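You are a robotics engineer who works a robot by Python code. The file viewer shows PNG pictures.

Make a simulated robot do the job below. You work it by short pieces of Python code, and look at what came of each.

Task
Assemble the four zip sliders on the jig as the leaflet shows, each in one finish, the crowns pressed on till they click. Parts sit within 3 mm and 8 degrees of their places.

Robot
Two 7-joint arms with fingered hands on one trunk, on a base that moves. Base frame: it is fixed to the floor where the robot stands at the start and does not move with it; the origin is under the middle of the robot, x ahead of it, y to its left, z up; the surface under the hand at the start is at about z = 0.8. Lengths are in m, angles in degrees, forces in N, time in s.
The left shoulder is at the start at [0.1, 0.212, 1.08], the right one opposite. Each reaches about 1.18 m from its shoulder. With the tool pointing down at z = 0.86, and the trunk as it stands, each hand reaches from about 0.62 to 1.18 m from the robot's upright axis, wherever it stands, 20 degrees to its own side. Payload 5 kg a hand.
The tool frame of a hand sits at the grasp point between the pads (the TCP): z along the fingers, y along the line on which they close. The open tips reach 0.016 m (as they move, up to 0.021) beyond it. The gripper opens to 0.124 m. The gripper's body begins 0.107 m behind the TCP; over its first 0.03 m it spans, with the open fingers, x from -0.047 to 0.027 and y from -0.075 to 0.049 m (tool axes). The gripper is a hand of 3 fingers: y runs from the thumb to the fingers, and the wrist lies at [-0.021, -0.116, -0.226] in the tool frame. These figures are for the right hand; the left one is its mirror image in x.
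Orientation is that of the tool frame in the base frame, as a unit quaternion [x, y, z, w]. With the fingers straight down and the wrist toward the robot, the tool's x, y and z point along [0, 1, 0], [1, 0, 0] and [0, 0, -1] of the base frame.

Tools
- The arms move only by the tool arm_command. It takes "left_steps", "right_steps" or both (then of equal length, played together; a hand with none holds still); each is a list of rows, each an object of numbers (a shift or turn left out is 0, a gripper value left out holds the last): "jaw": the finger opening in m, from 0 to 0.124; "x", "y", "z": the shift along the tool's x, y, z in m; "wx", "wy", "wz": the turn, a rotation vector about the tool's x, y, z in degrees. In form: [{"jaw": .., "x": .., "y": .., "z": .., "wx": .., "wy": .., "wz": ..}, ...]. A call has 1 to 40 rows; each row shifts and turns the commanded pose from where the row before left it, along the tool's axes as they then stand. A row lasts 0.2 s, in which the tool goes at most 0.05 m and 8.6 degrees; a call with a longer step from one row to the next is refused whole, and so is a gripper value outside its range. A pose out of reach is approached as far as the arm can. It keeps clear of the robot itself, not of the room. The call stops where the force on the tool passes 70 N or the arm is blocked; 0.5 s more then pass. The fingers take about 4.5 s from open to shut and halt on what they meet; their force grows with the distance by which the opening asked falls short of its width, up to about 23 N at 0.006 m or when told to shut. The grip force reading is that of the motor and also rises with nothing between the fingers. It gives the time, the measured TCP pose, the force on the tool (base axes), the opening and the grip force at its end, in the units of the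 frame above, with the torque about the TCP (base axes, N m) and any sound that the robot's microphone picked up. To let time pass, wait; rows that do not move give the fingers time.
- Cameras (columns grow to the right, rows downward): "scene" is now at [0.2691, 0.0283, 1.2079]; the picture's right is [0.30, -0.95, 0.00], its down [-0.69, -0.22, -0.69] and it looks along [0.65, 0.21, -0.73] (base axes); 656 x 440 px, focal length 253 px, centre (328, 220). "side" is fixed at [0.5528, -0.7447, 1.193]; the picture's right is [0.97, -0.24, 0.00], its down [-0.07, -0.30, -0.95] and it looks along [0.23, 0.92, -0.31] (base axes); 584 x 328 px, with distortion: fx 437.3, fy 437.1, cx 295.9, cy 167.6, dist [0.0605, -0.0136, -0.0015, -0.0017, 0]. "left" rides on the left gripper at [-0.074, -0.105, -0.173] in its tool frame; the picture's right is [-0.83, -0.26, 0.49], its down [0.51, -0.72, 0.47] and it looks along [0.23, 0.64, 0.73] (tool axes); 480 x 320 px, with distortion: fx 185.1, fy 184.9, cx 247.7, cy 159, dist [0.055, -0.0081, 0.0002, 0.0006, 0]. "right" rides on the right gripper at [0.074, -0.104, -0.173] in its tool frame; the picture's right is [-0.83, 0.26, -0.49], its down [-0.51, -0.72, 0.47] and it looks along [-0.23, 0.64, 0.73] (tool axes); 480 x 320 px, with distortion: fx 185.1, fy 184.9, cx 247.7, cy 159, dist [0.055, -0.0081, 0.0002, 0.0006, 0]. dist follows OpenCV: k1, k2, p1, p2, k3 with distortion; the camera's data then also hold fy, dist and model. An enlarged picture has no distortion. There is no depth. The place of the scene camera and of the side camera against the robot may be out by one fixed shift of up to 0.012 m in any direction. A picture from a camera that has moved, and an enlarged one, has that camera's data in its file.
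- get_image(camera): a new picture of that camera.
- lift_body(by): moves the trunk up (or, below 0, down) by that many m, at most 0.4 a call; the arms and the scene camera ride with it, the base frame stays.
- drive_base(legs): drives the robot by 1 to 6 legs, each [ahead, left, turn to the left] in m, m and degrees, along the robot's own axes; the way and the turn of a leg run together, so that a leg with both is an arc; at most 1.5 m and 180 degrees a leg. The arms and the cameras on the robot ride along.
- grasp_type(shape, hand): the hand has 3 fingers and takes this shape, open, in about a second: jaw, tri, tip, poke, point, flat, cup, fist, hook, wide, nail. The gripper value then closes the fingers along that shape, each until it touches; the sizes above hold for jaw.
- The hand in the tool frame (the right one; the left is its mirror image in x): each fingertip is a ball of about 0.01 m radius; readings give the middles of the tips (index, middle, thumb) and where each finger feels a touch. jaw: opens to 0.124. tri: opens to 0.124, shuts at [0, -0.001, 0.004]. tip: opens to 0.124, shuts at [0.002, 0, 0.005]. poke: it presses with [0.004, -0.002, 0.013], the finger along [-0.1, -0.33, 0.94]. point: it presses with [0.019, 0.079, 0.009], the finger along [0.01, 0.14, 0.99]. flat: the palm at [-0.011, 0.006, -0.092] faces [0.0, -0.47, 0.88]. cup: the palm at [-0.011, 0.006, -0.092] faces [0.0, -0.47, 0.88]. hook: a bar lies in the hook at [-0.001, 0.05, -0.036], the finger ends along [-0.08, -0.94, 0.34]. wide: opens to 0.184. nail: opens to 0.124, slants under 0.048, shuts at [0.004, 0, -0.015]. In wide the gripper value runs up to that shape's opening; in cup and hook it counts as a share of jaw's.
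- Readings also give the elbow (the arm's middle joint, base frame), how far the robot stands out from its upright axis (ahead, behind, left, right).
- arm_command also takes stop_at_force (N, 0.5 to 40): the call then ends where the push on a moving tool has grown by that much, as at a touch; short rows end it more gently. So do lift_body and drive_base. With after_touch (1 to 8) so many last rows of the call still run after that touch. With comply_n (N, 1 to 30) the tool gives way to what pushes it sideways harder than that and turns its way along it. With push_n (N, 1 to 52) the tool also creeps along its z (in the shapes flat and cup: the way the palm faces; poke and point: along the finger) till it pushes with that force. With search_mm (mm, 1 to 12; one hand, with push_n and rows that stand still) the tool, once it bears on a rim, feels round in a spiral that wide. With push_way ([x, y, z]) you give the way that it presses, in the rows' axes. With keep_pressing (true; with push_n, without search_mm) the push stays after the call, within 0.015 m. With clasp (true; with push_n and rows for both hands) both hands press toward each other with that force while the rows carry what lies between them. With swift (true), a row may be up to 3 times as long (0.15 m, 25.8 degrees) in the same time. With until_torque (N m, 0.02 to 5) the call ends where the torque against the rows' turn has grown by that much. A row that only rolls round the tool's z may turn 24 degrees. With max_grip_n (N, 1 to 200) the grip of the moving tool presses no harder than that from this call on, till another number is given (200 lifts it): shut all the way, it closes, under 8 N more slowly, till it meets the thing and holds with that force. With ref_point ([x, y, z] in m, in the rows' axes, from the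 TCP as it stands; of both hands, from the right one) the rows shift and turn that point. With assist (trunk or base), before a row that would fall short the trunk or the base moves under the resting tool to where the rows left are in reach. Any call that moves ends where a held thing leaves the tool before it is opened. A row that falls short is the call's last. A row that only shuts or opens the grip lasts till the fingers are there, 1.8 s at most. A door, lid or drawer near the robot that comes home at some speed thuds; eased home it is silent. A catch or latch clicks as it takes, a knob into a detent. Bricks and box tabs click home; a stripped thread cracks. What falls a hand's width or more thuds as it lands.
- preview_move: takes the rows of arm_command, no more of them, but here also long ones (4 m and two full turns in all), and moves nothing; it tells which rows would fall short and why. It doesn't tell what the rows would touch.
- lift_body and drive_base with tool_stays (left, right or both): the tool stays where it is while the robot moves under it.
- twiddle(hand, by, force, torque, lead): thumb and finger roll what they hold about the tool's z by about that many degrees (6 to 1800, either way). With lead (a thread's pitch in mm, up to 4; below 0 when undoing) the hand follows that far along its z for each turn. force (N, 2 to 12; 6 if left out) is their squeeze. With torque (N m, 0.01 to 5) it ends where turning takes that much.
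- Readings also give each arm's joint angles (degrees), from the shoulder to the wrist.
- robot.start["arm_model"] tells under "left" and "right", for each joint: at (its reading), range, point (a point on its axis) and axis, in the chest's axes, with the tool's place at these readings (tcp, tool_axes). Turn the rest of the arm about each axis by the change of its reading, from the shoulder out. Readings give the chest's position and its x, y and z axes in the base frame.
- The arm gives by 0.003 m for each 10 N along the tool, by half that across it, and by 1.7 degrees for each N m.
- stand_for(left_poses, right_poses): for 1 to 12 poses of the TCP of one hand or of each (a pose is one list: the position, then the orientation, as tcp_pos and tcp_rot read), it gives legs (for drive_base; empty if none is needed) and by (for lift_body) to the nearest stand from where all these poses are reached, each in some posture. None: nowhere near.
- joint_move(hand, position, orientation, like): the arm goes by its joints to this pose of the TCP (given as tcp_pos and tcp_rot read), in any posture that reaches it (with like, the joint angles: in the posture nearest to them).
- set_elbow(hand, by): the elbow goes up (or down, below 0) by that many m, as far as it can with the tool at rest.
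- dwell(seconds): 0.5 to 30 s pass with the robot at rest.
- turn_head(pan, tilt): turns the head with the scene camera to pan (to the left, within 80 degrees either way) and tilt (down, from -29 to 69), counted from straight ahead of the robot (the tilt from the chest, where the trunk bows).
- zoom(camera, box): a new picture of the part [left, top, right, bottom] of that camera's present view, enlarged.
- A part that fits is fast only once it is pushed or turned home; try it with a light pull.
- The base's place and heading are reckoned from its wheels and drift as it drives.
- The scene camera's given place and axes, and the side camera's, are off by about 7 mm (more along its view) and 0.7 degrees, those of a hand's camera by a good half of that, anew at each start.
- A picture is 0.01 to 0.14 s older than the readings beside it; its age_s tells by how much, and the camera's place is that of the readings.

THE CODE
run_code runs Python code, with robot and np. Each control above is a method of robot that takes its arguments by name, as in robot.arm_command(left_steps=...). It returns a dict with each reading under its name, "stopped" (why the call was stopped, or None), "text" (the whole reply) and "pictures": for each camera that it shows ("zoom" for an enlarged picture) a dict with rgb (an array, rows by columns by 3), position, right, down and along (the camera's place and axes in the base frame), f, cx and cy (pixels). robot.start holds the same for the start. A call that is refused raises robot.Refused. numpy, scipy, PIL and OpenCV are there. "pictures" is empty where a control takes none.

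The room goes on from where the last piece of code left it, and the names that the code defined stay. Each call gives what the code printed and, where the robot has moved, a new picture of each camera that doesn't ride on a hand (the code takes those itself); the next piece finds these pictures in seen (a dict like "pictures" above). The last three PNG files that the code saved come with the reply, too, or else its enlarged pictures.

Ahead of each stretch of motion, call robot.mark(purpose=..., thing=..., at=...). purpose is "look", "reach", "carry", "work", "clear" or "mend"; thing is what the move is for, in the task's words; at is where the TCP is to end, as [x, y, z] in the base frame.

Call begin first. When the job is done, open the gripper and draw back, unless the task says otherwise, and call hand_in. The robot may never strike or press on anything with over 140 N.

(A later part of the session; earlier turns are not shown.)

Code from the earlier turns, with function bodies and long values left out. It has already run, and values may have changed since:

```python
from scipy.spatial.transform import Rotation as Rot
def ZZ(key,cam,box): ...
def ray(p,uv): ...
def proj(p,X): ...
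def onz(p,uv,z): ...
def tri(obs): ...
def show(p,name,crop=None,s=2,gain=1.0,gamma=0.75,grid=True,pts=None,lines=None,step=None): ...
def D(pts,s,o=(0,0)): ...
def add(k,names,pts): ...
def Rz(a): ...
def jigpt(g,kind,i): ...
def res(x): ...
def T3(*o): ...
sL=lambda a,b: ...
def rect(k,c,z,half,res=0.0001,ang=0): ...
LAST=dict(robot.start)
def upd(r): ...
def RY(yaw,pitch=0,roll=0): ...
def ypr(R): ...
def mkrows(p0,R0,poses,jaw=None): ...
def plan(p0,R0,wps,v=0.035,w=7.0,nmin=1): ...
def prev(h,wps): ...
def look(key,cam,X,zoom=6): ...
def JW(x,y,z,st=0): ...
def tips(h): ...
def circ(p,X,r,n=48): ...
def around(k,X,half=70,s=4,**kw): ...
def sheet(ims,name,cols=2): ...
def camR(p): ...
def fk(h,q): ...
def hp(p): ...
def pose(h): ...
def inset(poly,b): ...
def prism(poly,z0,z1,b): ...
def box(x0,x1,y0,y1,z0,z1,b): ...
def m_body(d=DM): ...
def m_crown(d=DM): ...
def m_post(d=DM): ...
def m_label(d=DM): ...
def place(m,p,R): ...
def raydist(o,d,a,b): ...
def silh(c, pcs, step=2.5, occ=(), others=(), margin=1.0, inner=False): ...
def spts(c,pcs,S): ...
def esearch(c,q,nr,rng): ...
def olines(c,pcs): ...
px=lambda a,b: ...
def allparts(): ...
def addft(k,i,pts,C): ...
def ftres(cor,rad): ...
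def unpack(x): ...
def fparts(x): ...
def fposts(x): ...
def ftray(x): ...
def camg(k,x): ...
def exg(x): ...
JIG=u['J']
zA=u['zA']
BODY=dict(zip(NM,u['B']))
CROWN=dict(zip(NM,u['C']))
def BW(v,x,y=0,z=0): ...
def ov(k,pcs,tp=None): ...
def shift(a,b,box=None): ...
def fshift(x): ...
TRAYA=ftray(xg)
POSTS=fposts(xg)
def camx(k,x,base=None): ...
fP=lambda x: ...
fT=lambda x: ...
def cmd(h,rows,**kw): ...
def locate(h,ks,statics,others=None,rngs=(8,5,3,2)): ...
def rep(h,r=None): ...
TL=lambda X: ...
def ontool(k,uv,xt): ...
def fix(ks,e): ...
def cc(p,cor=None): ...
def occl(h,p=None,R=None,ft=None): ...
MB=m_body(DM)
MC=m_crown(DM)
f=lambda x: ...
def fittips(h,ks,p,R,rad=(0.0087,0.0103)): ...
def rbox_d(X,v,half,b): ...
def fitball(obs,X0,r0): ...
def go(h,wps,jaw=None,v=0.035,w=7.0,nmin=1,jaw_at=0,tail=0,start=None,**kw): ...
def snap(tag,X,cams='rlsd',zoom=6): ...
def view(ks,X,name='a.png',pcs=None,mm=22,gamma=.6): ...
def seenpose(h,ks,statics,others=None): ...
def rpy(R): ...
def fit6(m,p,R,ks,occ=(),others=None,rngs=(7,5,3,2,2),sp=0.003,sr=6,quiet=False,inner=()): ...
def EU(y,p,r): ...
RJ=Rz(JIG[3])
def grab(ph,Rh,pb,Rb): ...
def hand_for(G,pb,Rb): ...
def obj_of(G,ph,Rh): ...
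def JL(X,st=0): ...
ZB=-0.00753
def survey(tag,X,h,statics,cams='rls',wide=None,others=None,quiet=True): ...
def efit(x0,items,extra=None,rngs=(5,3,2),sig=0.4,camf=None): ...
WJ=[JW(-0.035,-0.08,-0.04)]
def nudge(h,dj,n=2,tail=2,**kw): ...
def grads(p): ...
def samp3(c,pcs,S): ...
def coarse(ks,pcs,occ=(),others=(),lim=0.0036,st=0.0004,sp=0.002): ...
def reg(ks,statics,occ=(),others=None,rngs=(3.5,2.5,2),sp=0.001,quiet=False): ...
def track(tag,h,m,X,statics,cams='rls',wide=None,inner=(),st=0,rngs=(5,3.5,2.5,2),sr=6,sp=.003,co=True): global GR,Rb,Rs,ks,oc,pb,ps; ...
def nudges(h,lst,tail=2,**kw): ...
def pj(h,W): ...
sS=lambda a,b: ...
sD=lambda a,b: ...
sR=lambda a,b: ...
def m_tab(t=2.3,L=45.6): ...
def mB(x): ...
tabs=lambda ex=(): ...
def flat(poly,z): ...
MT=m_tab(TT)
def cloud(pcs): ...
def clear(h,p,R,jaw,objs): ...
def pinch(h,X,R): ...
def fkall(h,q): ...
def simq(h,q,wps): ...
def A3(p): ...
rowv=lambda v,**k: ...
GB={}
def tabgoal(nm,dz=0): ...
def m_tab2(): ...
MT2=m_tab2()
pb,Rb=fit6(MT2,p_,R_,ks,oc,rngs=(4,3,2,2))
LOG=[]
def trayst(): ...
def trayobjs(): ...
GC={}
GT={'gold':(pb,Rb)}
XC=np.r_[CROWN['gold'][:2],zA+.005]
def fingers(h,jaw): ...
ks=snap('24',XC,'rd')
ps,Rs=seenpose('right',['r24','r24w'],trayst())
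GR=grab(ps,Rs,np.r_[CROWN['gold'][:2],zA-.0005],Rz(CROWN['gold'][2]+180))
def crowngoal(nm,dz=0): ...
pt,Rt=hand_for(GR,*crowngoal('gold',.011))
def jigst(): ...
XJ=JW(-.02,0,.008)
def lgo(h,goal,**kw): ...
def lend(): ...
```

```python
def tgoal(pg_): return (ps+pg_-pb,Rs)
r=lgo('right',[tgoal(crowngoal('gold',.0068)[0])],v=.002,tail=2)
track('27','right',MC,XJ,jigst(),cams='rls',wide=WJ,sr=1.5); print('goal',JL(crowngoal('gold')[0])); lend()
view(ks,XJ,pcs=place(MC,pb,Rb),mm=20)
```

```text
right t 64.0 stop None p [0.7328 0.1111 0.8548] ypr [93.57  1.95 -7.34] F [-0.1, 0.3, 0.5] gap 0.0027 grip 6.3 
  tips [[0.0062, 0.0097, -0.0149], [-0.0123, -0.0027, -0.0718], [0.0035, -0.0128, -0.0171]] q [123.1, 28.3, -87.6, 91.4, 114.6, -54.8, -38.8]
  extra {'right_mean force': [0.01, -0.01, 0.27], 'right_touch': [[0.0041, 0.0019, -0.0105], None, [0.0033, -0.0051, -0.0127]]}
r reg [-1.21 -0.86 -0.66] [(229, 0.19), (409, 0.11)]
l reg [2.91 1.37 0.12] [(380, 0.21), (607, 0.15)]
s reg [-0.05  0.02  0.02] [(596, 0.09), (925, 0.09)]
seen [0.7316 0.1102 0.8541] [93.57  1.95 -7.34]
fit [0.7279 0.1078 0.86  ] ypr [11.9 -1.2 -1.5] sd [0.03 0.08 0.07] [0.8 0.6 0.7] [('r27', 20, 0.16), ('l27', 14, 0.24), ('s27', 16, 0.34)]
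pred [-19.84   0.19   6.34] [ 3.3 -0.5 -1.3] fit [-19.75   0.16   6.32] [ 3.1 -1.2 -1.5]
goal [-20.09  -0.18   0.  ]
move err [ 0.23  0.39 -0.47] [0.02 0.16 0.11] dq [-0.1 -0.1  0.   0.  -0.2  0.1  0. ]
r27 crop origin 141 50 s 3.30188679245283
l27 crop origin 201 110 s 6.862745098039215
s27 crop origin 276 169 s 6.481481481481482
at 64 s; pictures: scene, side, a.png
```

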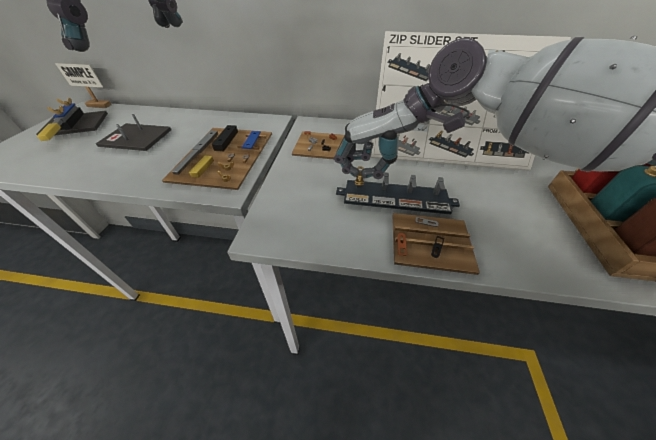

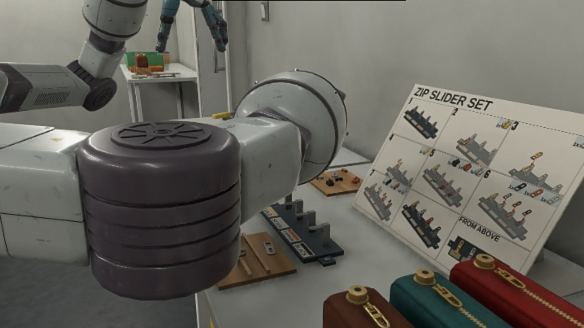

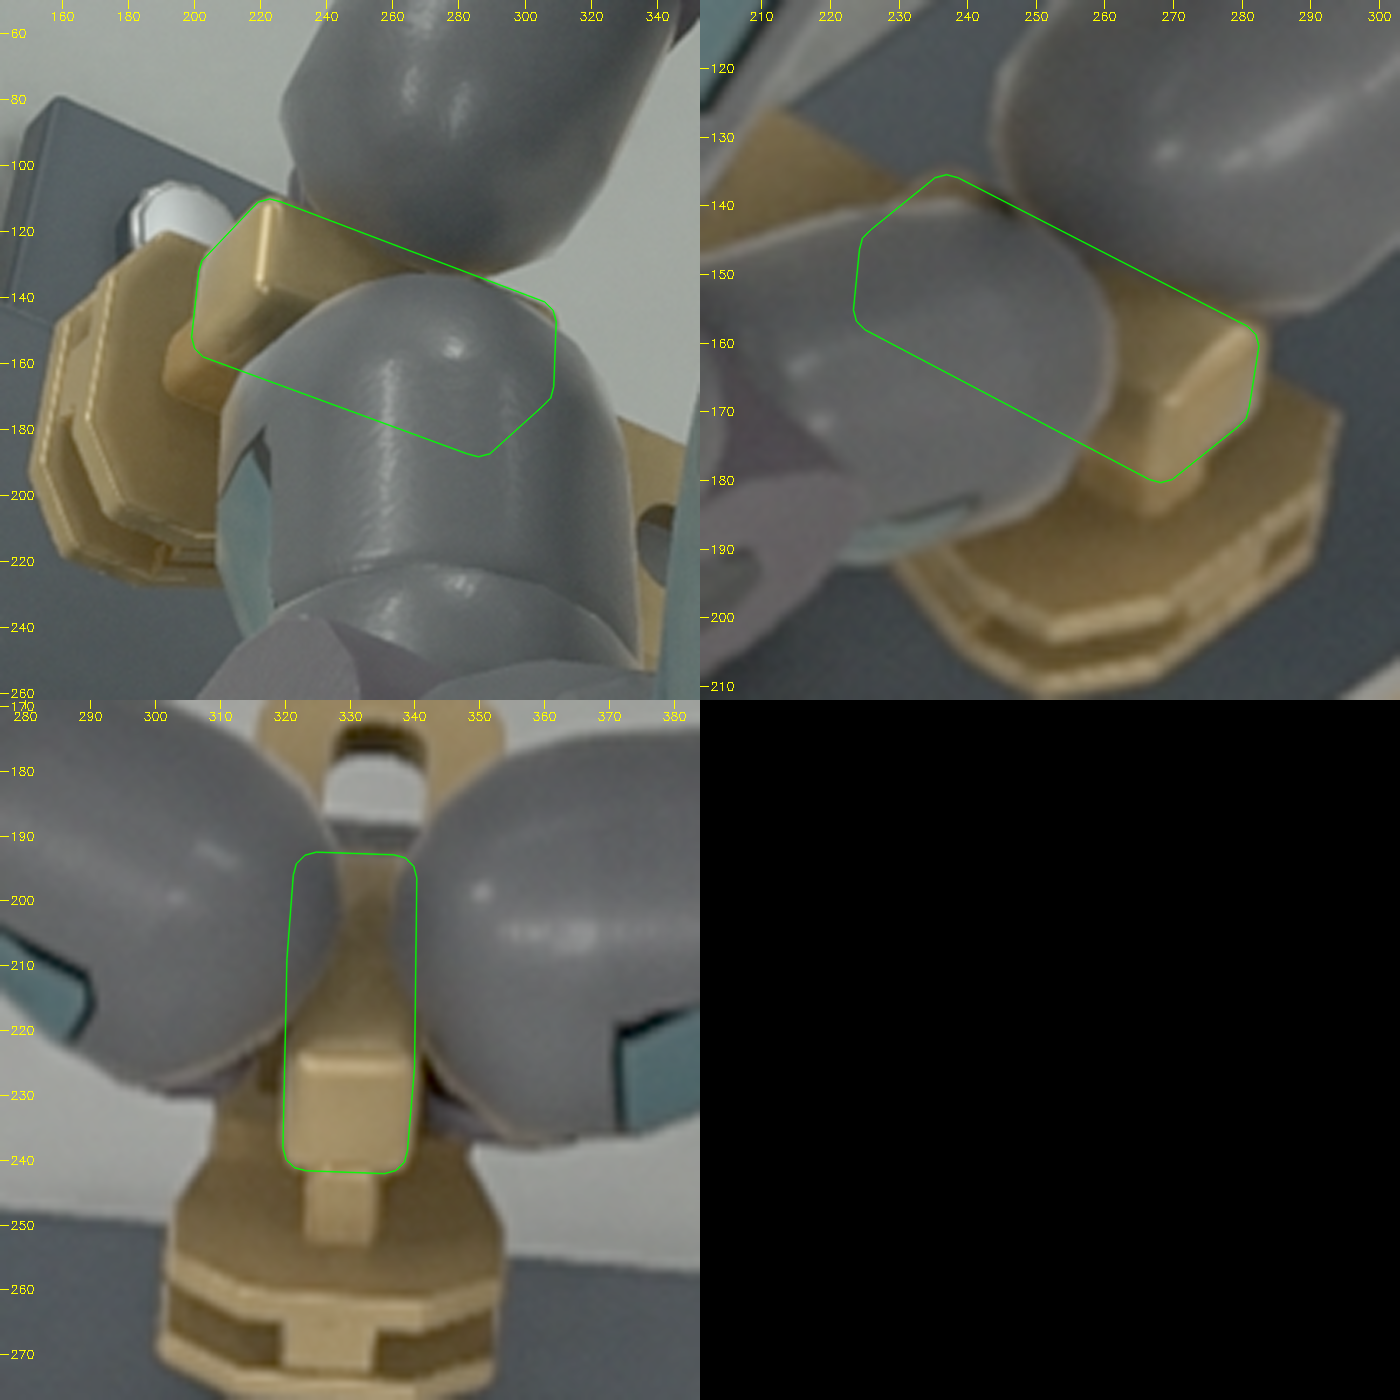

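```python
robot.mark(purpose='work',thing='gold crown',at=A3(ps-[0,0,.004]))
r=nudges('right',[(-.3,-.3,-.3)]+[(0,0,-.8)]*4,stop_at_force=4)
track('28','right',MC,XJ,jigst(),cams='rls',wide=WJ,sr=2); print('goal',JL(crowngoal('gold')[0]))
view(ks,XJ,mm=20)
```

```text
right t 65.6 stop None p [0.7308 0.1104 0.851 ] ypr [93.6   1.9  -7.32] F [0.1, 1.3, 0.4] gap 0.0027 grip 6.0 
  tips [[0.0062, 0.0097, -0.0149], [-0.0123, -0.0027, -0.0718], [0.0035, -0.0128, -0.0171]] q [122.8, 28.5, -87.6, 91.5, 114.4, -54.7, -38.9]
  extra {'right_mean force': [-0.64, 0.47, 0.7], 'right_touch': [[0.0041, 0.0023, -0.0122], None, [0.0034, -0.0048, -0.013]]}
r reg [ 0.3  -1.58  0.4 ] [(203, 0.23), (416, 0.19)]
l reg [2.85 1.48 0.3 ] [(355, 0.23), (584, 0.15)]
s reg [-0.07  0.01  0.11] [(585, 0.1), (915, 0.09)]
seen [0.7311 0.1088 0.8514] [93.6   1.9  -7.32]
fit [0.7272 0.1065 0.8573] ypr [11.8  0.3 -1.2] sd [0.03 0.09 0.08] [0.8 0.7 0.8] [('r28', 21, 0.24), ('l28', 15, 0.28), ('s28', 16, 0.65)]
pred [-20.45  -1.09   3.59] [ 3.2 -1.2 -1.6] fit [-20.56  -1.02   3.69] [ 3.1  0.3 -1.2]
goal [-20.09  -0.18   0.  ]
r28 crop origin 134 45 s 3.30188679245283
l28 crop origin 202 110 s 6.862745098039215
s28 crop origin 276 169 s 6.481481481481482
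at 66 s; pictures: scene, side, a.png
```

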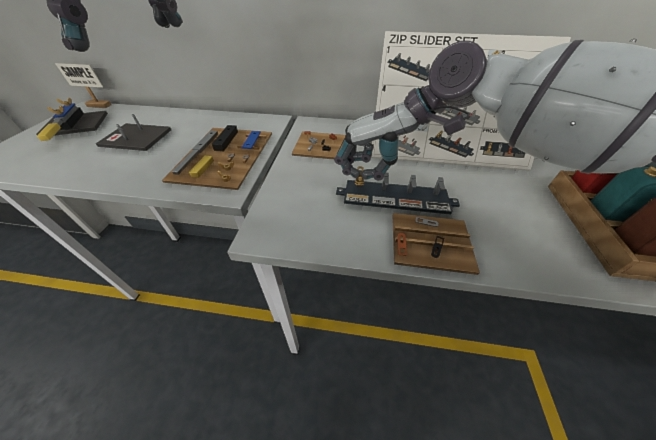

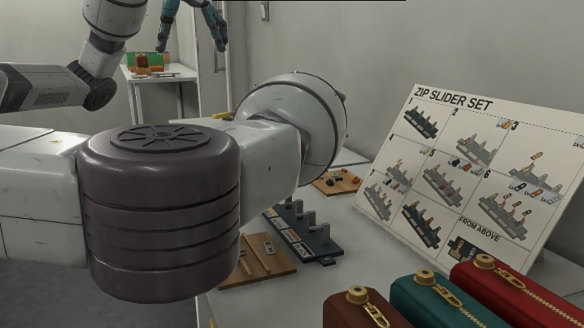

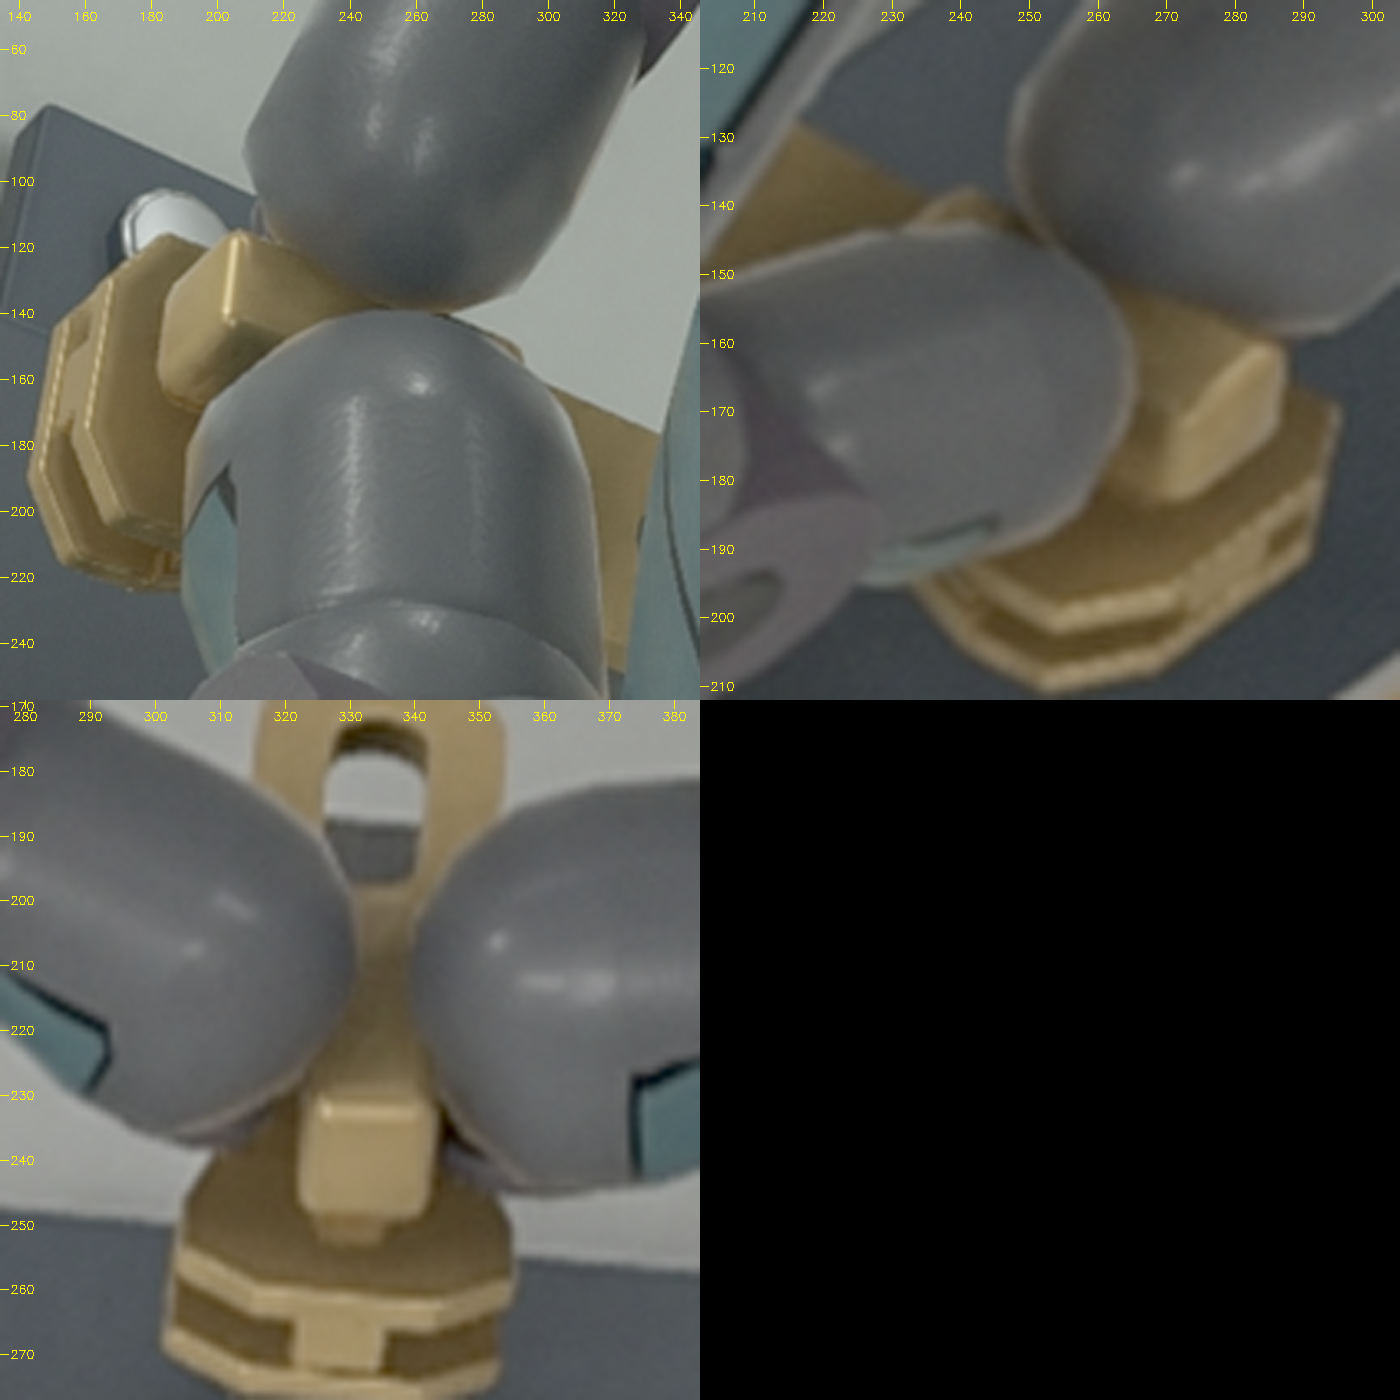

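```python
dn=[float(a) for a in Rs.T@[0,0,-1.]]
r=nudges('right',[(.3,.5,-.5)],tail=5,push_n=7,push_way=dn)
print([l for l in r['text'].split('\n') if not l.startswith(('left_','right_','chest','robot','stands','trunk','head','t:'))])
track('29','right',MC,XJ,jigst(),cams='rls',wide=WJ,sr=3); print('goal',JL(crowngoal('gold')[0]))
view(ks,XJ,mm=22)
```

```text
right t 67.0 stop None p [0.7313 0.11   0.8485] ypr [93.64  1.79 -7.38] F [-0.5, -0.6, 7.2] gap 0.0037 grip 5.8 
  tips [[0.0062, 0.0097, -0.0149], [-0.0123, -0.0027, -0.0718], [0.0015, -0.0131, -0.0168]] q [122.6, 28.4, -87.5, 91.4, 114.2, -54.6, -39.0]
  extra {'right_mean force': [-0.45, -1.05, 6.36], 'right_touch': [[0.0048, 0.0017, -0.0117], None, [-0.0003, -0.0057, -0.0091]]}
["right joints allow a turn about the tool's z of: [190.0, -140.0]"]
r reg [ 0.12 -1.27  0.72] [(198, 0.4), (415, 0.21)]
l reg [-0.38 -0.33 -1.52] [(372, 0.16), (583, 0.12)]
s reg [-0.15 -0.01  0.09] [(578, 0.09), (905, 0.09)]
seen [0.7315 0.1088 0.8492] [93.64  1.79 -7.38]
fit [0.7276 0.1068 0.8555] ypr [15.3  0.5 -4.3] sd [0.03 0.06 0.08] [0.8 0.6 0.5] [('r29', 26, 0.23), ('l29', 14, 0.57), ('s29', 24, 0.53)]
pred [-20.24  -1.16   1.46] [ 3.1  0.2 -1.1] fit [-20.11  -0.73   1.9 ] [ 6.5  0.5 -4.3]
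goal [-20.09  -0.18   0.  ]
r29 crop origin 121 39 s 2.9661016949152543
l29 crop origin 189 104 s 6.25
s29 crop origin 270 158 s 5.932203389830509
at 67 s; pictures: scene, side, a.png
```

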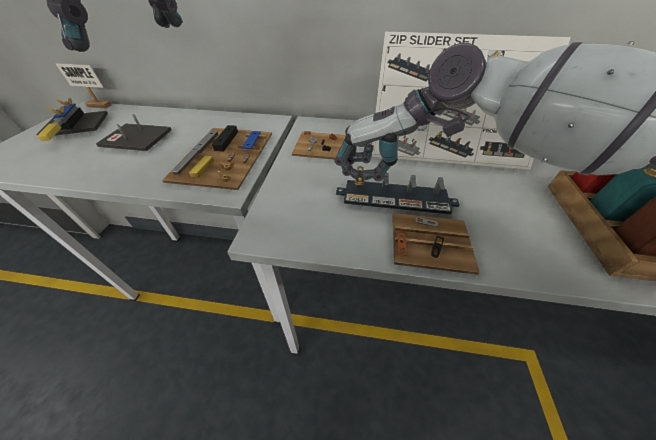

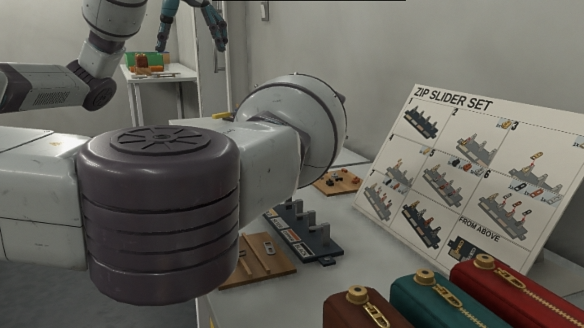

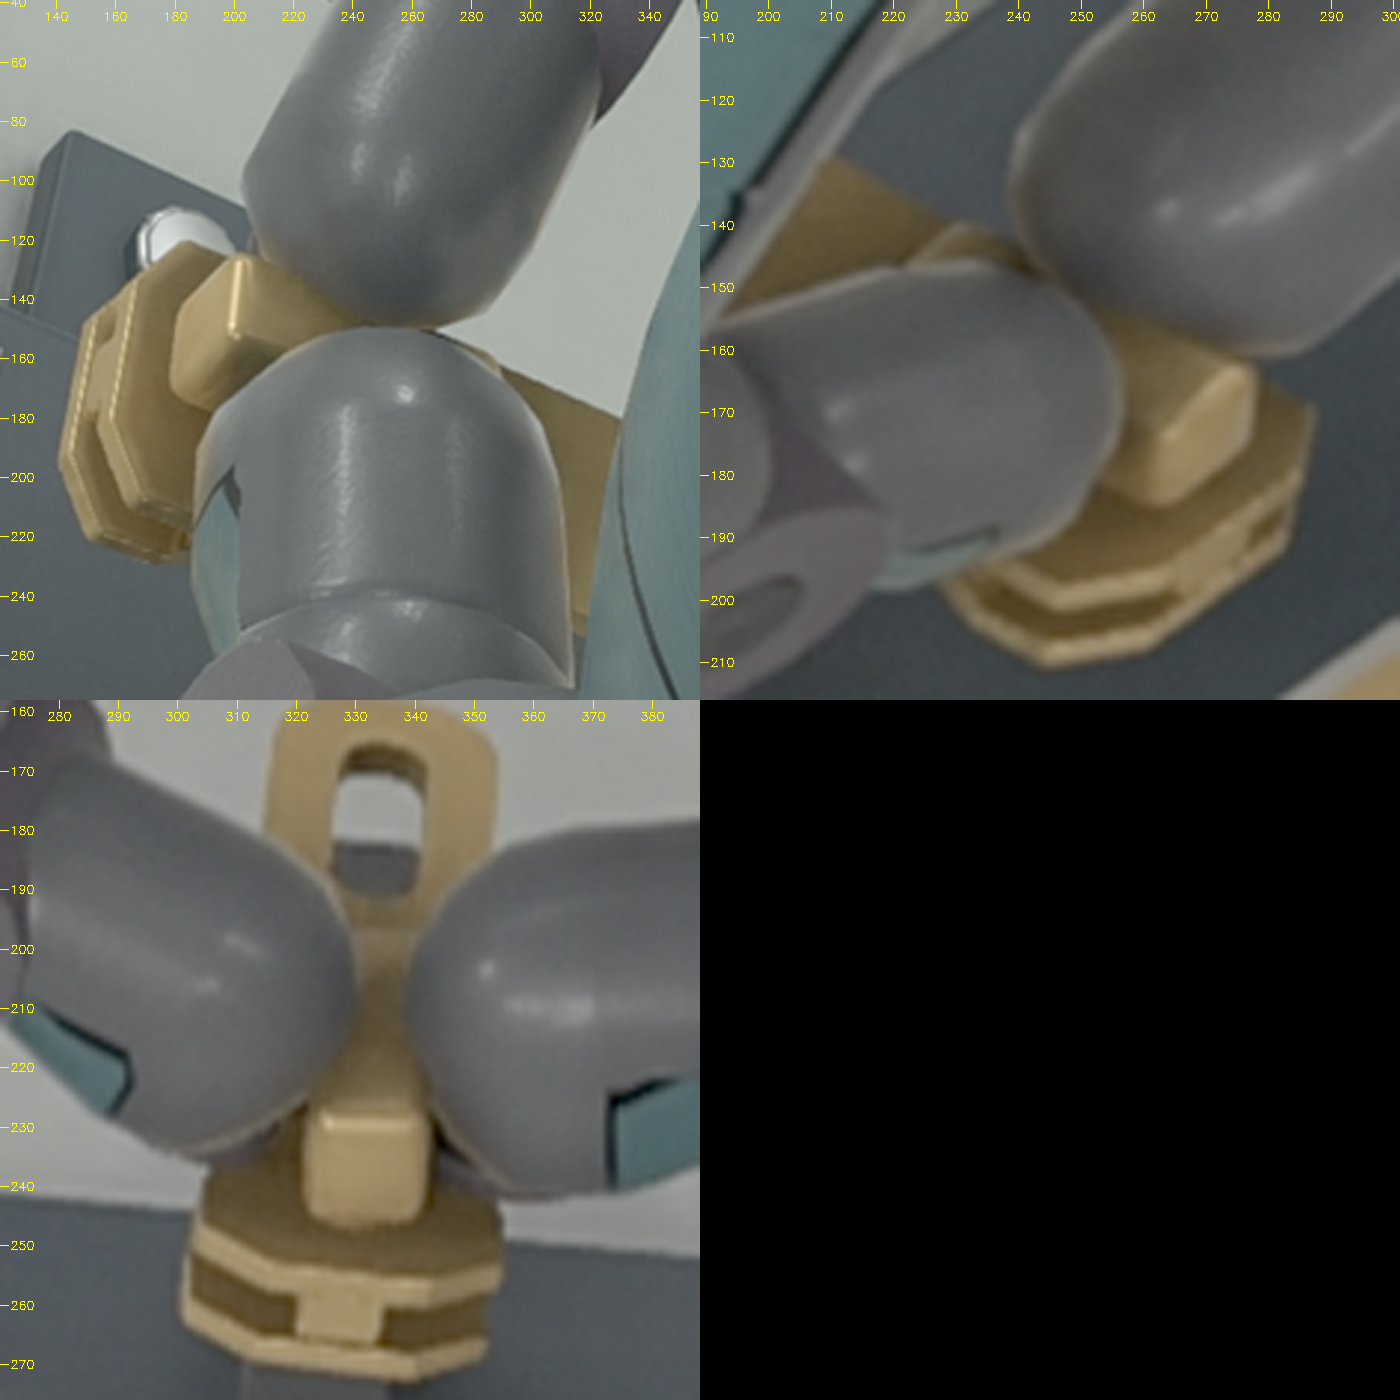

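```python
def sounds(r): print('  text:',[l for l in r['text'].split('\n') if not l.startswith(('left_','right_','chest','robot','stands','trunk','head','t:','right joints','left joints'))])
NAIL=np.array([.0028,-.0150,-.006])
Rp=RY(97,0,-2.5); top=crowngoal('gold',.0085)[0]+RJ@[0,-.0003,0]; pp=top-Rp@NAIL; print(pp)
up=Rs.T@[0,0,1.]
robot.mark(purpose='work',thing='gold crown',at=A3(pp))
r=cmd('right',[rowv(up*.0022),{'jaw':0.012}])
r=lgo('right',[(ps+[0,0,.012],Rs),(pp+[0,0,.006],Rp)],v=.008,tail=1)
ks,ps,Rs,oc=survey('30',XJ,'right',jigst(),'rls',WJ); lend(); ks+=snap('30',XJ,'d')
view(ks,XJ,mm=24)
```

```text
[0.7285 0.1225 0.8568]
right t 68.7 stop None p [0.7314 0.1105 0.8482] ypr [93.56  1.92 -7.37] F [0.8, 0.3, 0.6] gap 0.0129 grip 0.1 
  tips [[0.0044, 0.0145, -0.0154], [-0.0131, -0.0041, -0.0658], [0.0022, -0.0183, -0.0169]] q [122.4, 28.4, -87.5, 91.4, 114.1, -54.7, -39.0]
right t 70.1 stop None p [0.73   0.1232 0.8615] ypr [97.06  0.07 -2.61] F [-0.6, -0.7, -0.1] gap 0.0116 grip 0.0 
  tips [[0.0048, 0.0162, -0.0149], [-0.0126, -0.0044, -0.0569], [0.0024, -0.017, -0.0161]] q [125.2, 25.1, -88.3, 90.3, 112.1, -58.7, -38.4]
r reg [-0.63 -0.82  0.05] [(233, 0.13), (420, 0.1)]
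l reg [ 1.21 -0.56 -0.13] [(438, 0.22), (665, 0.13)]
s reg [-0.15  0.08  0.12] [(596, 0.1), (919, 0.09)]
seen [0.7294 0.1224 0.8616] [97.06  0.07 -2.61]
move err [ 0.79 -0.29 -1.22] [0.11 0.06 0.07] dq [ 2.8 -3.3 -0.8 -1.1 -2.  -4.   0.6]
r30 crop origin 114 30 s 2.7131782945736433
l30 crop origin 184 100 s 5.737704918032787
s30 crop origin 264 158 s 5.384615384615385
d30 crop origin 222 96 s 5.223880597014926
at 70 s; pictures: scene, side, a.png
```

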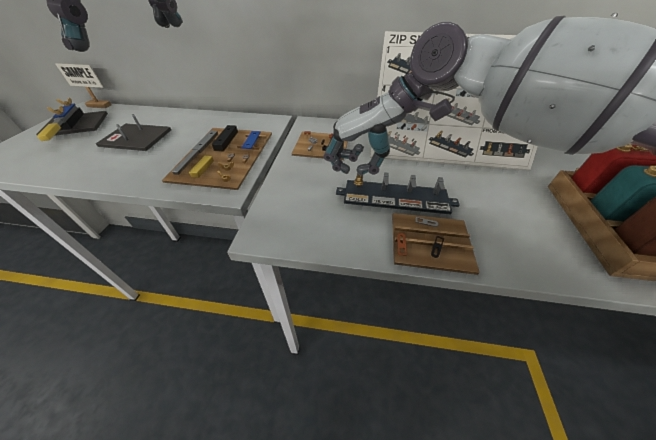

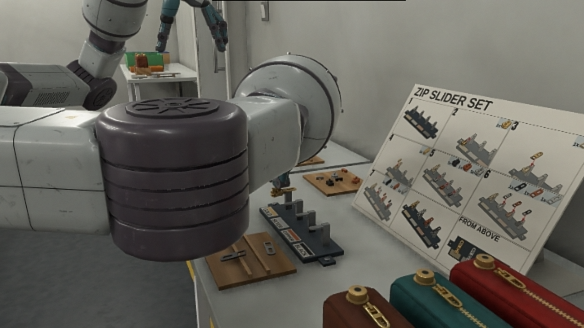

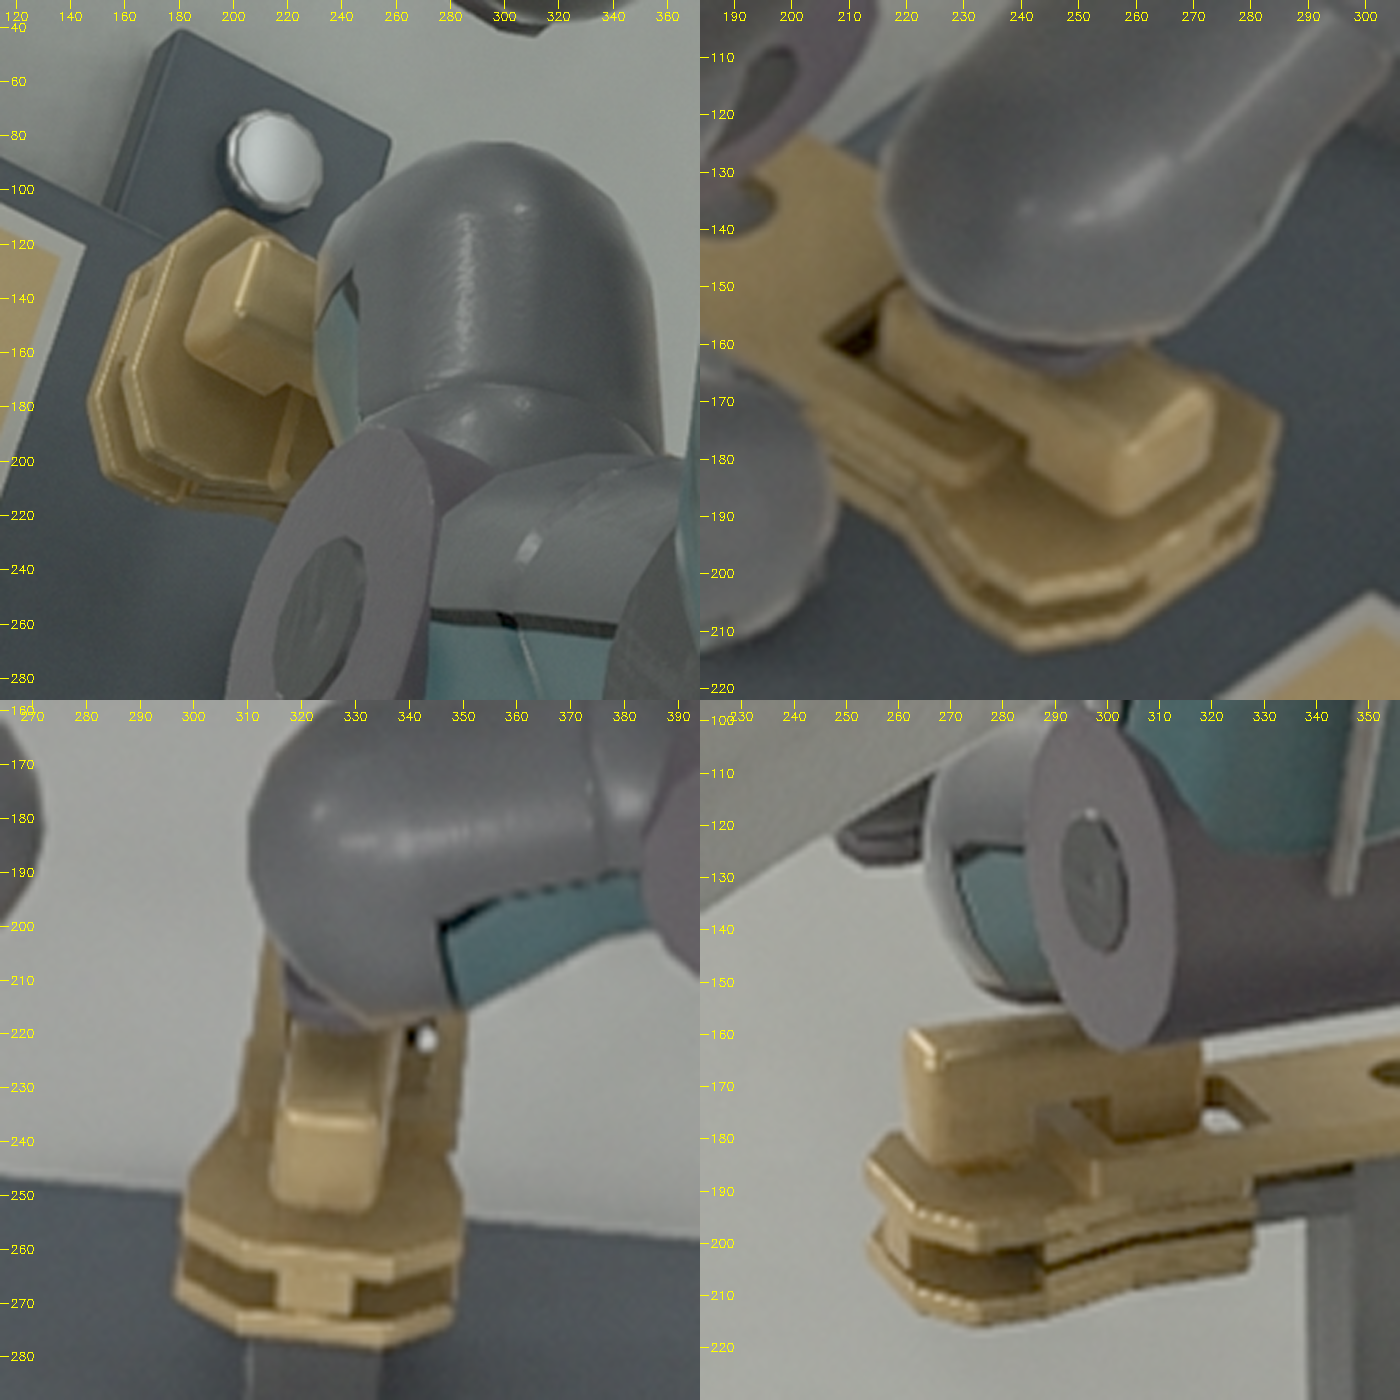

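```python
reg(['d30'],POSTS,oc,sp=.0003)
def fitall(nm,ks,oc,st,cinit=None):
    B=lambda:place(MB,*GB[nm]); Tt=lambda:place(MT,*GT[nm]) if GT.get(nm) else []; C=lambda:place(MC,*GC[nm]) if GC.get(nm) else []
    if cinit: GC[nm]=cinit
    p,R=GB[nm]; p=p+coarse(ks,place(MB[:4],p,R),oc,Tt()+C(),lim=.002)
    GB[nm]=fit6(MB[:4] if GC.get(nm) else MB,p,R,ks,oc,others=Tt()+C(),rngs=(4,3,2,2),sr=3,quiet=True); print(nm,'body',JL(GB[nm][0],st),rpy(RJ.T@GB[nm][1]).round(1),[a[1:] for a in efit.info])
    if GT.get(nm): GT[nm]=fit6(MT2,*GT[nm],ks,oc,others=B()+C(),rngs=(4,3,2,2),sr=2,quiet=True); print('  tab',JL(GT[nm][0],st),rpy(RJ.T@GT[nm][1]).round(1),[a[1:] for a in efit.info])
    if GC.get(nm):
        p,R=crowngoal(nm,GC[nm][0][2]-JIG[2]); GC[nm]=fit6(MC,p,R,ks,oc,rngs=(4,3,2,2),sr=1.5,quiet=True); print('  crown',JL(GC[nm][0],st),rpy(RJ.T@GC[nm][1]).round(1),'over body',(GB[nm][1].T@(GC[nm][0]-GB[nm][0])*1000-[0,0,7.7]).round(2),[a[1:] for a in efit.info])
fitall('gold',ks,oc,0,crowngoal('gold',.001))
r=nudges('right',[(-.7,0,-2.5)],tail=10,push_n=16,push_way=[float(a) for a in Rs.T@[0,0,-1.]]); sounds(r)
ks,ps,Rs,oc=survey('31',XJ,'right',jigst(),'rlsd',WJ); fitall('gold',ks,oc,0)
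view(ks,XJ,mm=24)
```

```text
reg [-0.01 -0.15 -0.02] [('d30', 349, 0.08)]
gold body [-8.1   0.48 -7.72] [-0.6 -0.1  0.3] [(77, 0.2), (45, 0.2), (51, 0.15), (50, 0.11)]
  tab [-20.64  -0.27   0.05] [-1.2 -0.7  1.9] [(7, 0.11), (21, 0.15), (91, 0.06)]
  crown [-20.14   0.25   1.35] [-2.3  0.7 -3.7] over body [-12.02  -0.31   1.39] [(32, 0.5), (34, 0.46), (28, 0.16), (32, 0.32)]
right t 72.7 stop None p [0.7295 0.1244 0.858 ] ypr [97.06 -0.14 -2.13] F [0.4, -1.7, 17.7] gap 0.0125 grip 0.0 
  tips [[0.0048, 0.0162, -0.0149], [-0.0126, -0.0044, -0.0569], [0.0033, -0.0173, -0.016]] q [124.7, 25.0, -88.2, 90.3, 111.3, -58.6, -38.2]
  extra {'right_mean force': [0.84, -2.34, 15.22], 'right_touch': [None, None, [0.0019, -0.0158, -0.0054]], 'heard': 'snap'}
  text: ['heard: snap']
r reg [-1.18 -1.3  -1.91] [(254, 0.22), (414, 0.15)]
l reg [ 1.36  1.67 -0.57] [(420, 0.25), (649, 0.14)]
s reg [-0.05 -0.01  0.  ] [(595, 0.1), (920, 0.08)]
d reg [ 0.04 -0.02  0.01] [(365, 0.21), (883, 0.12)]
seen [0.7283 0.1231 0.8561] [97.06 -0.14 -2.13]
gold body [-8.32  0.52 -7.84] [-1.  -1.3 -0.2] [(58, 0.08), (48, 0.14), (54, 0.23), (50, 0.17)]
  tab [-20.43  -0.32   0.07] [-0.4 -0.6  1.8] [(8, 0.44), (20, 0.14), (77, 0.06)]
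  crown [-20.44   0.39  -0.01] [-3.3 -2.8 -2.9] over body [-11.93  -0.35   0.42] [(21, 0.29), (24, 0.61), (19, 0.2), (19, 0.57)]
r31 crop origin 123 24 s 2.6515151515151514
l31 crop origin 188 100 s 5.737704918032787
s31 crop origin 264 152 s 5.384615384615385
d31 crop origin 222 96 s 5.223880597014926
at 73 s; pictures: scene, side, a.png
```

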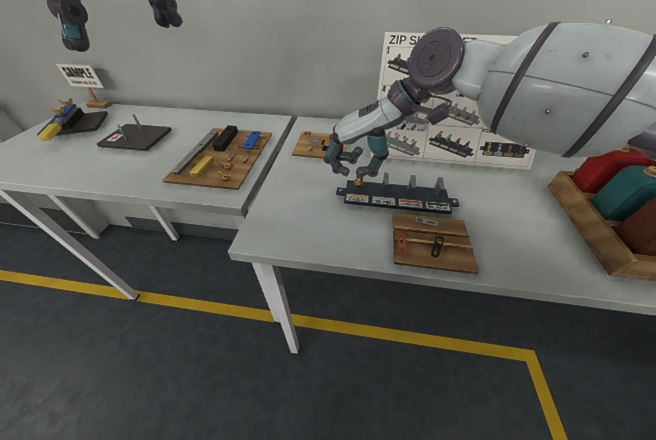

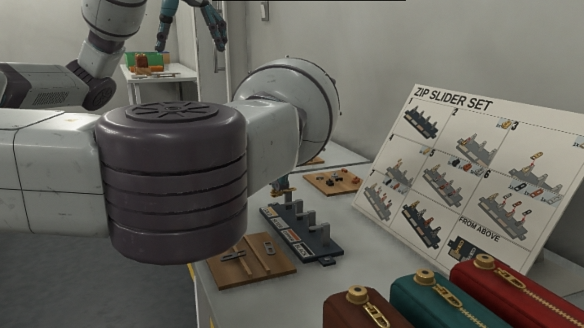

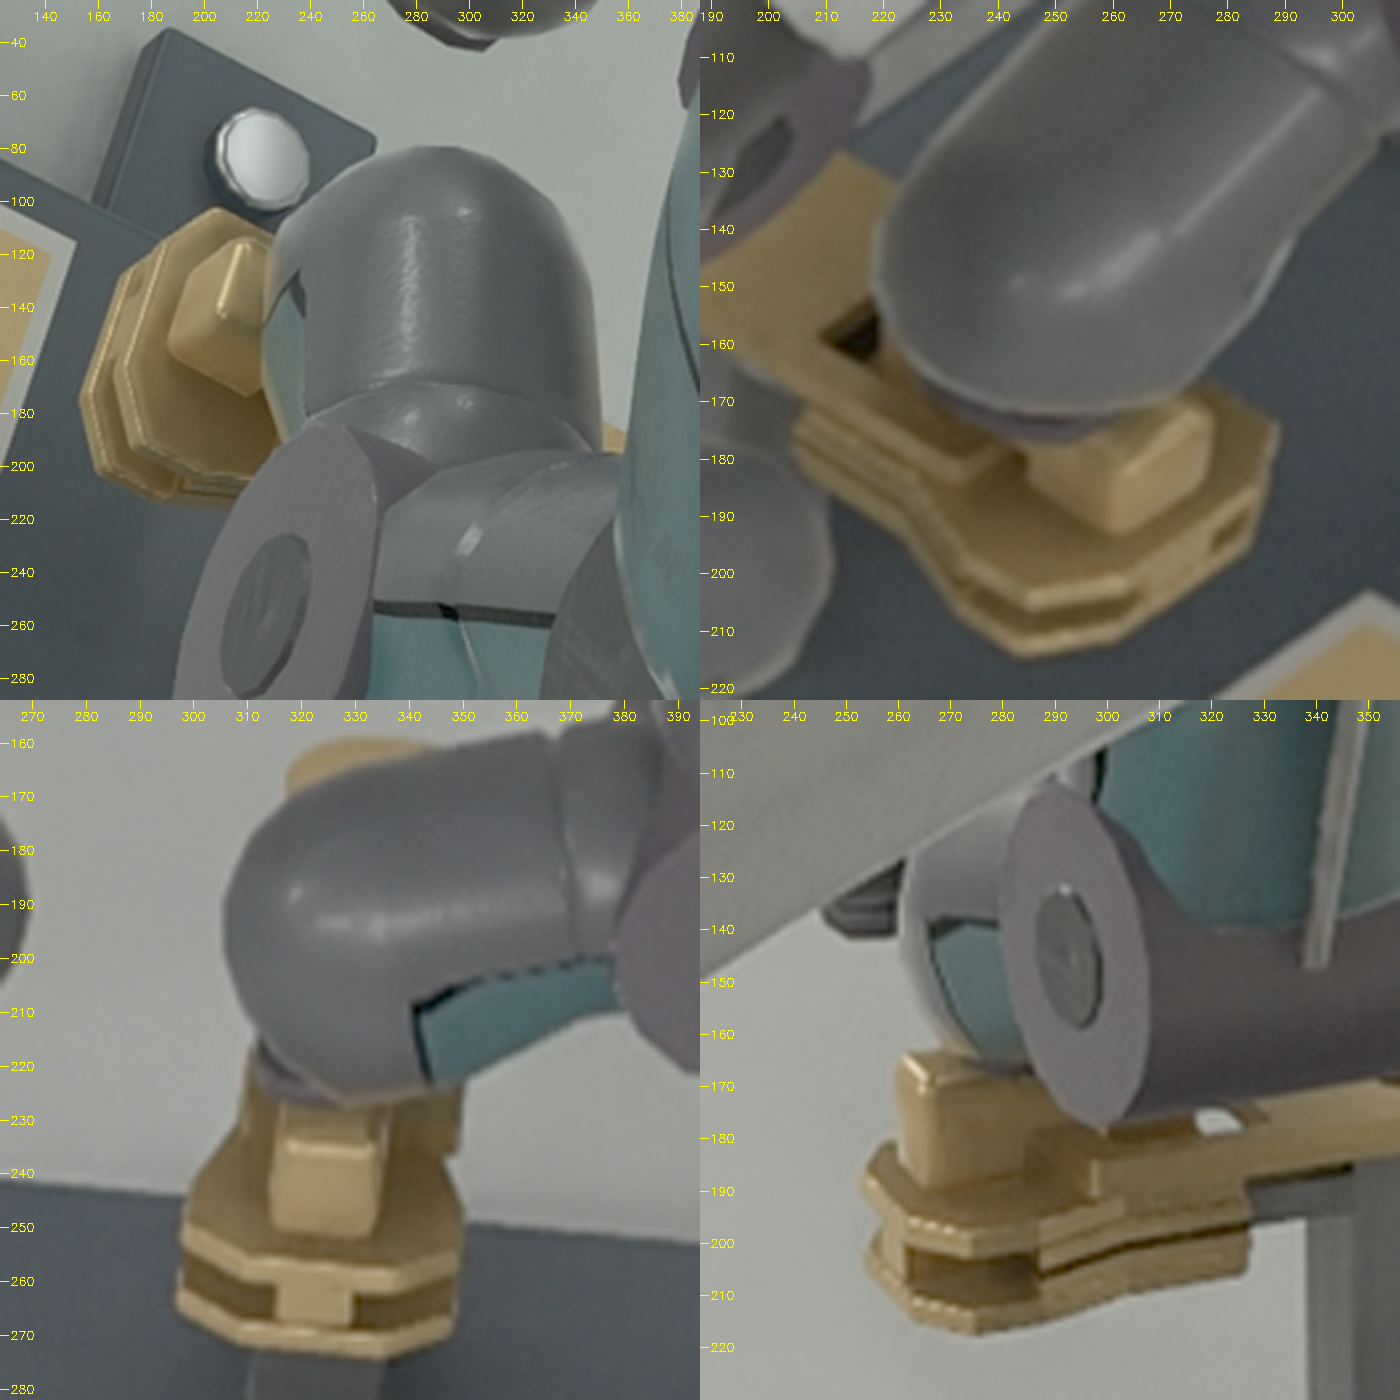

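```python
Xc=np.array([.93,.26,.81]); kk=snap('32',Xc,'lsd')
for k in kk: reg([k],TRAYA,(),trayst(),quiet=True)
for nm in('silver','copper','black'):
    f=lambda x:place(MB,np.r_[x[:2],zA],Rz(x[2])); o=BODY[nm].copy(); BODY[nm]=efit(o,[(k,f,oc,None) for k in kk],rngs=(4,3,2)); print(nm,o,BODY[nm],efit.info)
    if nm!='copper': BODY[nm]=o
def jigobjs(ex=None):
    o={'post%d'%i:POSTS[3*i:3*i+2] for i in range(4)}
    for t,Gd,m in(('B',GB,MB),('T',GT,MT),('C',GC,MC)):
        for n,v in Gd.items():
            if v and n!=ex: o[n+t]=place(m,*v)
    return o
def bodypick(nm,flip,roll,xp=-.006,dyaw=-3.5,dy=0):
    v=BODY[nm]; R=RY(v[2]+(-90 if flip else 90)+dyaw,0,roll); p=pinch('right',BW(v,xp),R)+R[:,1]*dy
    low=min((R@[.005,.0165,-.0058])[2],(R@[.003,-.018,-.006])[2]); p[2]=zA-low; return p,R
for nm,st,flip in(('silver',1,True),('copper',2,False),('black',3,False)):
    for roll in(-2,0,3):
        p,R=bodypick(nm,flip,roll); G_=grab(p,R,BW(BODY[nm],0,0,-.0005),Rz(BODY[nm][2])); p2,R2=hand_for(G_,JW(-.008,0,ZB,st),RJ)
        print(nm,roll,p,clear('right',p,R,.020,trayobjs()),'| jig shut',clear('right',p2,R2,.009,jigobjs()),'open',clear('right',p2,R2,.017,jigobjs()))
p,R=bodypick('silver',True,2); G_=grab(p,R,BW(BODY['silver'],0),Rz(BODY['silver'][2])); p2,R2=hand_for(G_,JW(-.03,0,ZB,1),RJ)
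q=simq('right',LAST['right_joint angles'],[(ps+[0,0,.03],Rs),(p+[0,0,.05],R),(p,R)])[-1]; print(q.round(0),fkall('right',q)[2][3])
q=simq('right',q,[(p+[0,0,.05],R),(p2+[0,0,.03],R2),(p2,R2)])[-1]; print(q.round(0),fkall('right',q)[2][3:])
r=prev('right',[(ps+[0,0,.03],Rs),(p+[0,0,.05],R),(p,R),(p+[0,0,.05],R),(p2+[0,0,.03],R2),(p2,R2)])
```

```text
silver [ 0.9252  0.2991 68.3144] [ 0.9253  0.2991 68.5829] [('l32', 59, 0.15), ('s32', 55, 0.21), ('d32', 52, 0.19)]
copper [   0.9582    0.2276 -128.2621] [   0.9585    0.2263 -129.5957] [('l32', 54, 0.26), ('s32', 20, 0.85), ('d32', 40, 0.77)]
black [  0.8905   0.2244 -94.0748] [  0.8905   0.2245 -94.3627] [('l32', 63, 0.32), ('s32', 38, 0.41), ('d32', 57, 0.14)]
silver -2 [0.9224 0.2891 0.8037] {'silverB:i1': np.float64(4.8), 'silverB:t1': np.float64(3.1)} | jig shut {'post1:i1': np.float64(2.3), 'post1:t1': np.float64(1.0), 'goldB:t2': np.float64(4.4), 'goldT:t1': np.float64(3.4), 'goldT:t2': np.float64(1.6), 'goldC:t2': np.float64(3.1)} open {'post0:t2': np.float64(3.8), 'post1:t1': np.float64(4.6), 'goldB:t1': np.float64(3.3), 'goldB:t2': np.float64(1.4), 'goldT:t1': np.float64(0.3), 'goldT:t2': np.float64(-1.5), 'goldC:t1': np.float64(1.6), 'goldC:t2': np.float64(-0.6)}
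silver 0 [0.9219 0.2894 0.8033] {'silverB:i1': np.float64(4.6), 'silverB:t1': np.float64(3.2)} | jig shut {'post1:i1': np.float64(1.9), 'post1:t1': np.float64(1.1), 'goldT:t1': np.float64(4.2), 'goldT:t2': np.float64(2.4), 'goldC:t2': np.float64(3.9)} open {'post0:t2': np.float64(4.9), 'post1:t1': np.float64(4.7), 'goldB:t1': np.float64(4.3), 'goldB:t2': np.float64(2.5), 'goldT:t1': np.float64(1.4), 'goldT:t2': np.float64(-0.5), 'goldC:t1': np.float64(2.2), 'goldC:t2': np.float64(0.3)}
silver 3 [0.9212 0.2897 0.8042] {'silverB:i1': np.float64(4.5), 'silverB:t1': np.float64(3.7)} | jig shut {'post1:i1': np.float64(1.9), 'post1:t1': np.float64(2.0), 'goldT:t2': np.float64(4.8)} open {'goldT:t1': np.float64(4.3), 'goldT:t2': np.float64(2.4), 'goldC:t1': np.float64(3.8), 'goldC:t2': np.float64(2.1)}
copper -2 [0.9605 0.227  0.8037] {'copperB:i1': np.float64(4.8), 'copperB:t1': np.float64(3.1), 'blackC:t1': np.float64(-3.9), 'blackC:t2': np.float64(-3.9)} | jig shut {'post2:i1': np.float64(2.3), 'post2:t1': np.float64(1.0)} open {'post2:t1': np.float64(4.6), 'post3:t2': np.float64(3.8)}
copper 0 [0.9601 0.2273 0.8033] {'copperB:i1': np.float64(4.6), 'copperB:t1': np.float64(3.2), 'blackC:t1': np.float64(-3.0), 'blackC:t2': np.float64(-2.7)} | jig shut {'post2:i1': np.float64(1.9), 'post2:t1': np.float64(1.1)} open {'post2:t1': np.float64(4.7), 'post3:t2': np.float64(4.9)}
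copper 3 [0.9595 0.2279 0.8042] {'copperB:i1': np.float64(4.5), 'copperB:t1': np.float64(3.7), 'blackC:t1': np.float64(-0.3), 'blackC:t2': np.float64(0.5)} | jig shut {'post2:i1': np.float64(1.9), 'post2:t1': np.float64(2.0)} open {}
black -2 [0.8917 0.226  0.8037] {'blackB:i1': np.float64(4.8), 'blackB:t1': np.float64(3.1)} | jig shut {'post3:i1': np.float64(2.3), 'post3:t1': np.float64(1.0)} open {'post3:t1': np.float64(4.6)}
black 0 [0.8912 0.2261 0.8033] {'blackB:i1': np.float64(4.6), 'blackB:t1': np.float64(3.2)} | jig shut {'post3:i1': np.float64(1.9), 'post3:t1': np.float64(1.1)} open {'post3:t1': np.float64(4.7)}
black 3 [0.8904 0.2262 0.8042] {'blackB:i1': np.float64(4.5), 'blackB:t1': np.float64(3.7)} | jig shut {'post3:i1': np.float64(1.9), 'post3:t1': np.float64(2.0)} open {}
[ 130.  -19. -111.   39.   74.  -76.   88.] [ 0.5396 -0.0242  1.1015]
[ 140.   10. -108.   92.   93. -108.  163.] [[ 0.565  -0.2611  1.1811]
 [ 0.6271 -0.1328  1.1509]
 [ 0.6857  0.1505  1.0703]
 [ 0.6886  0.1191  1.0252]]
every row is in reach
right fingertips at the last pose, as now bent (base frame): [[0.722, 0.029, 0.843], [0.703, 0.046, 0.886], [0.717, 0.062, 0.846]]
at 73 s; pictures: scene, side, 989_zoom.png, 993_zoom.png, 997_zoom.png
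```

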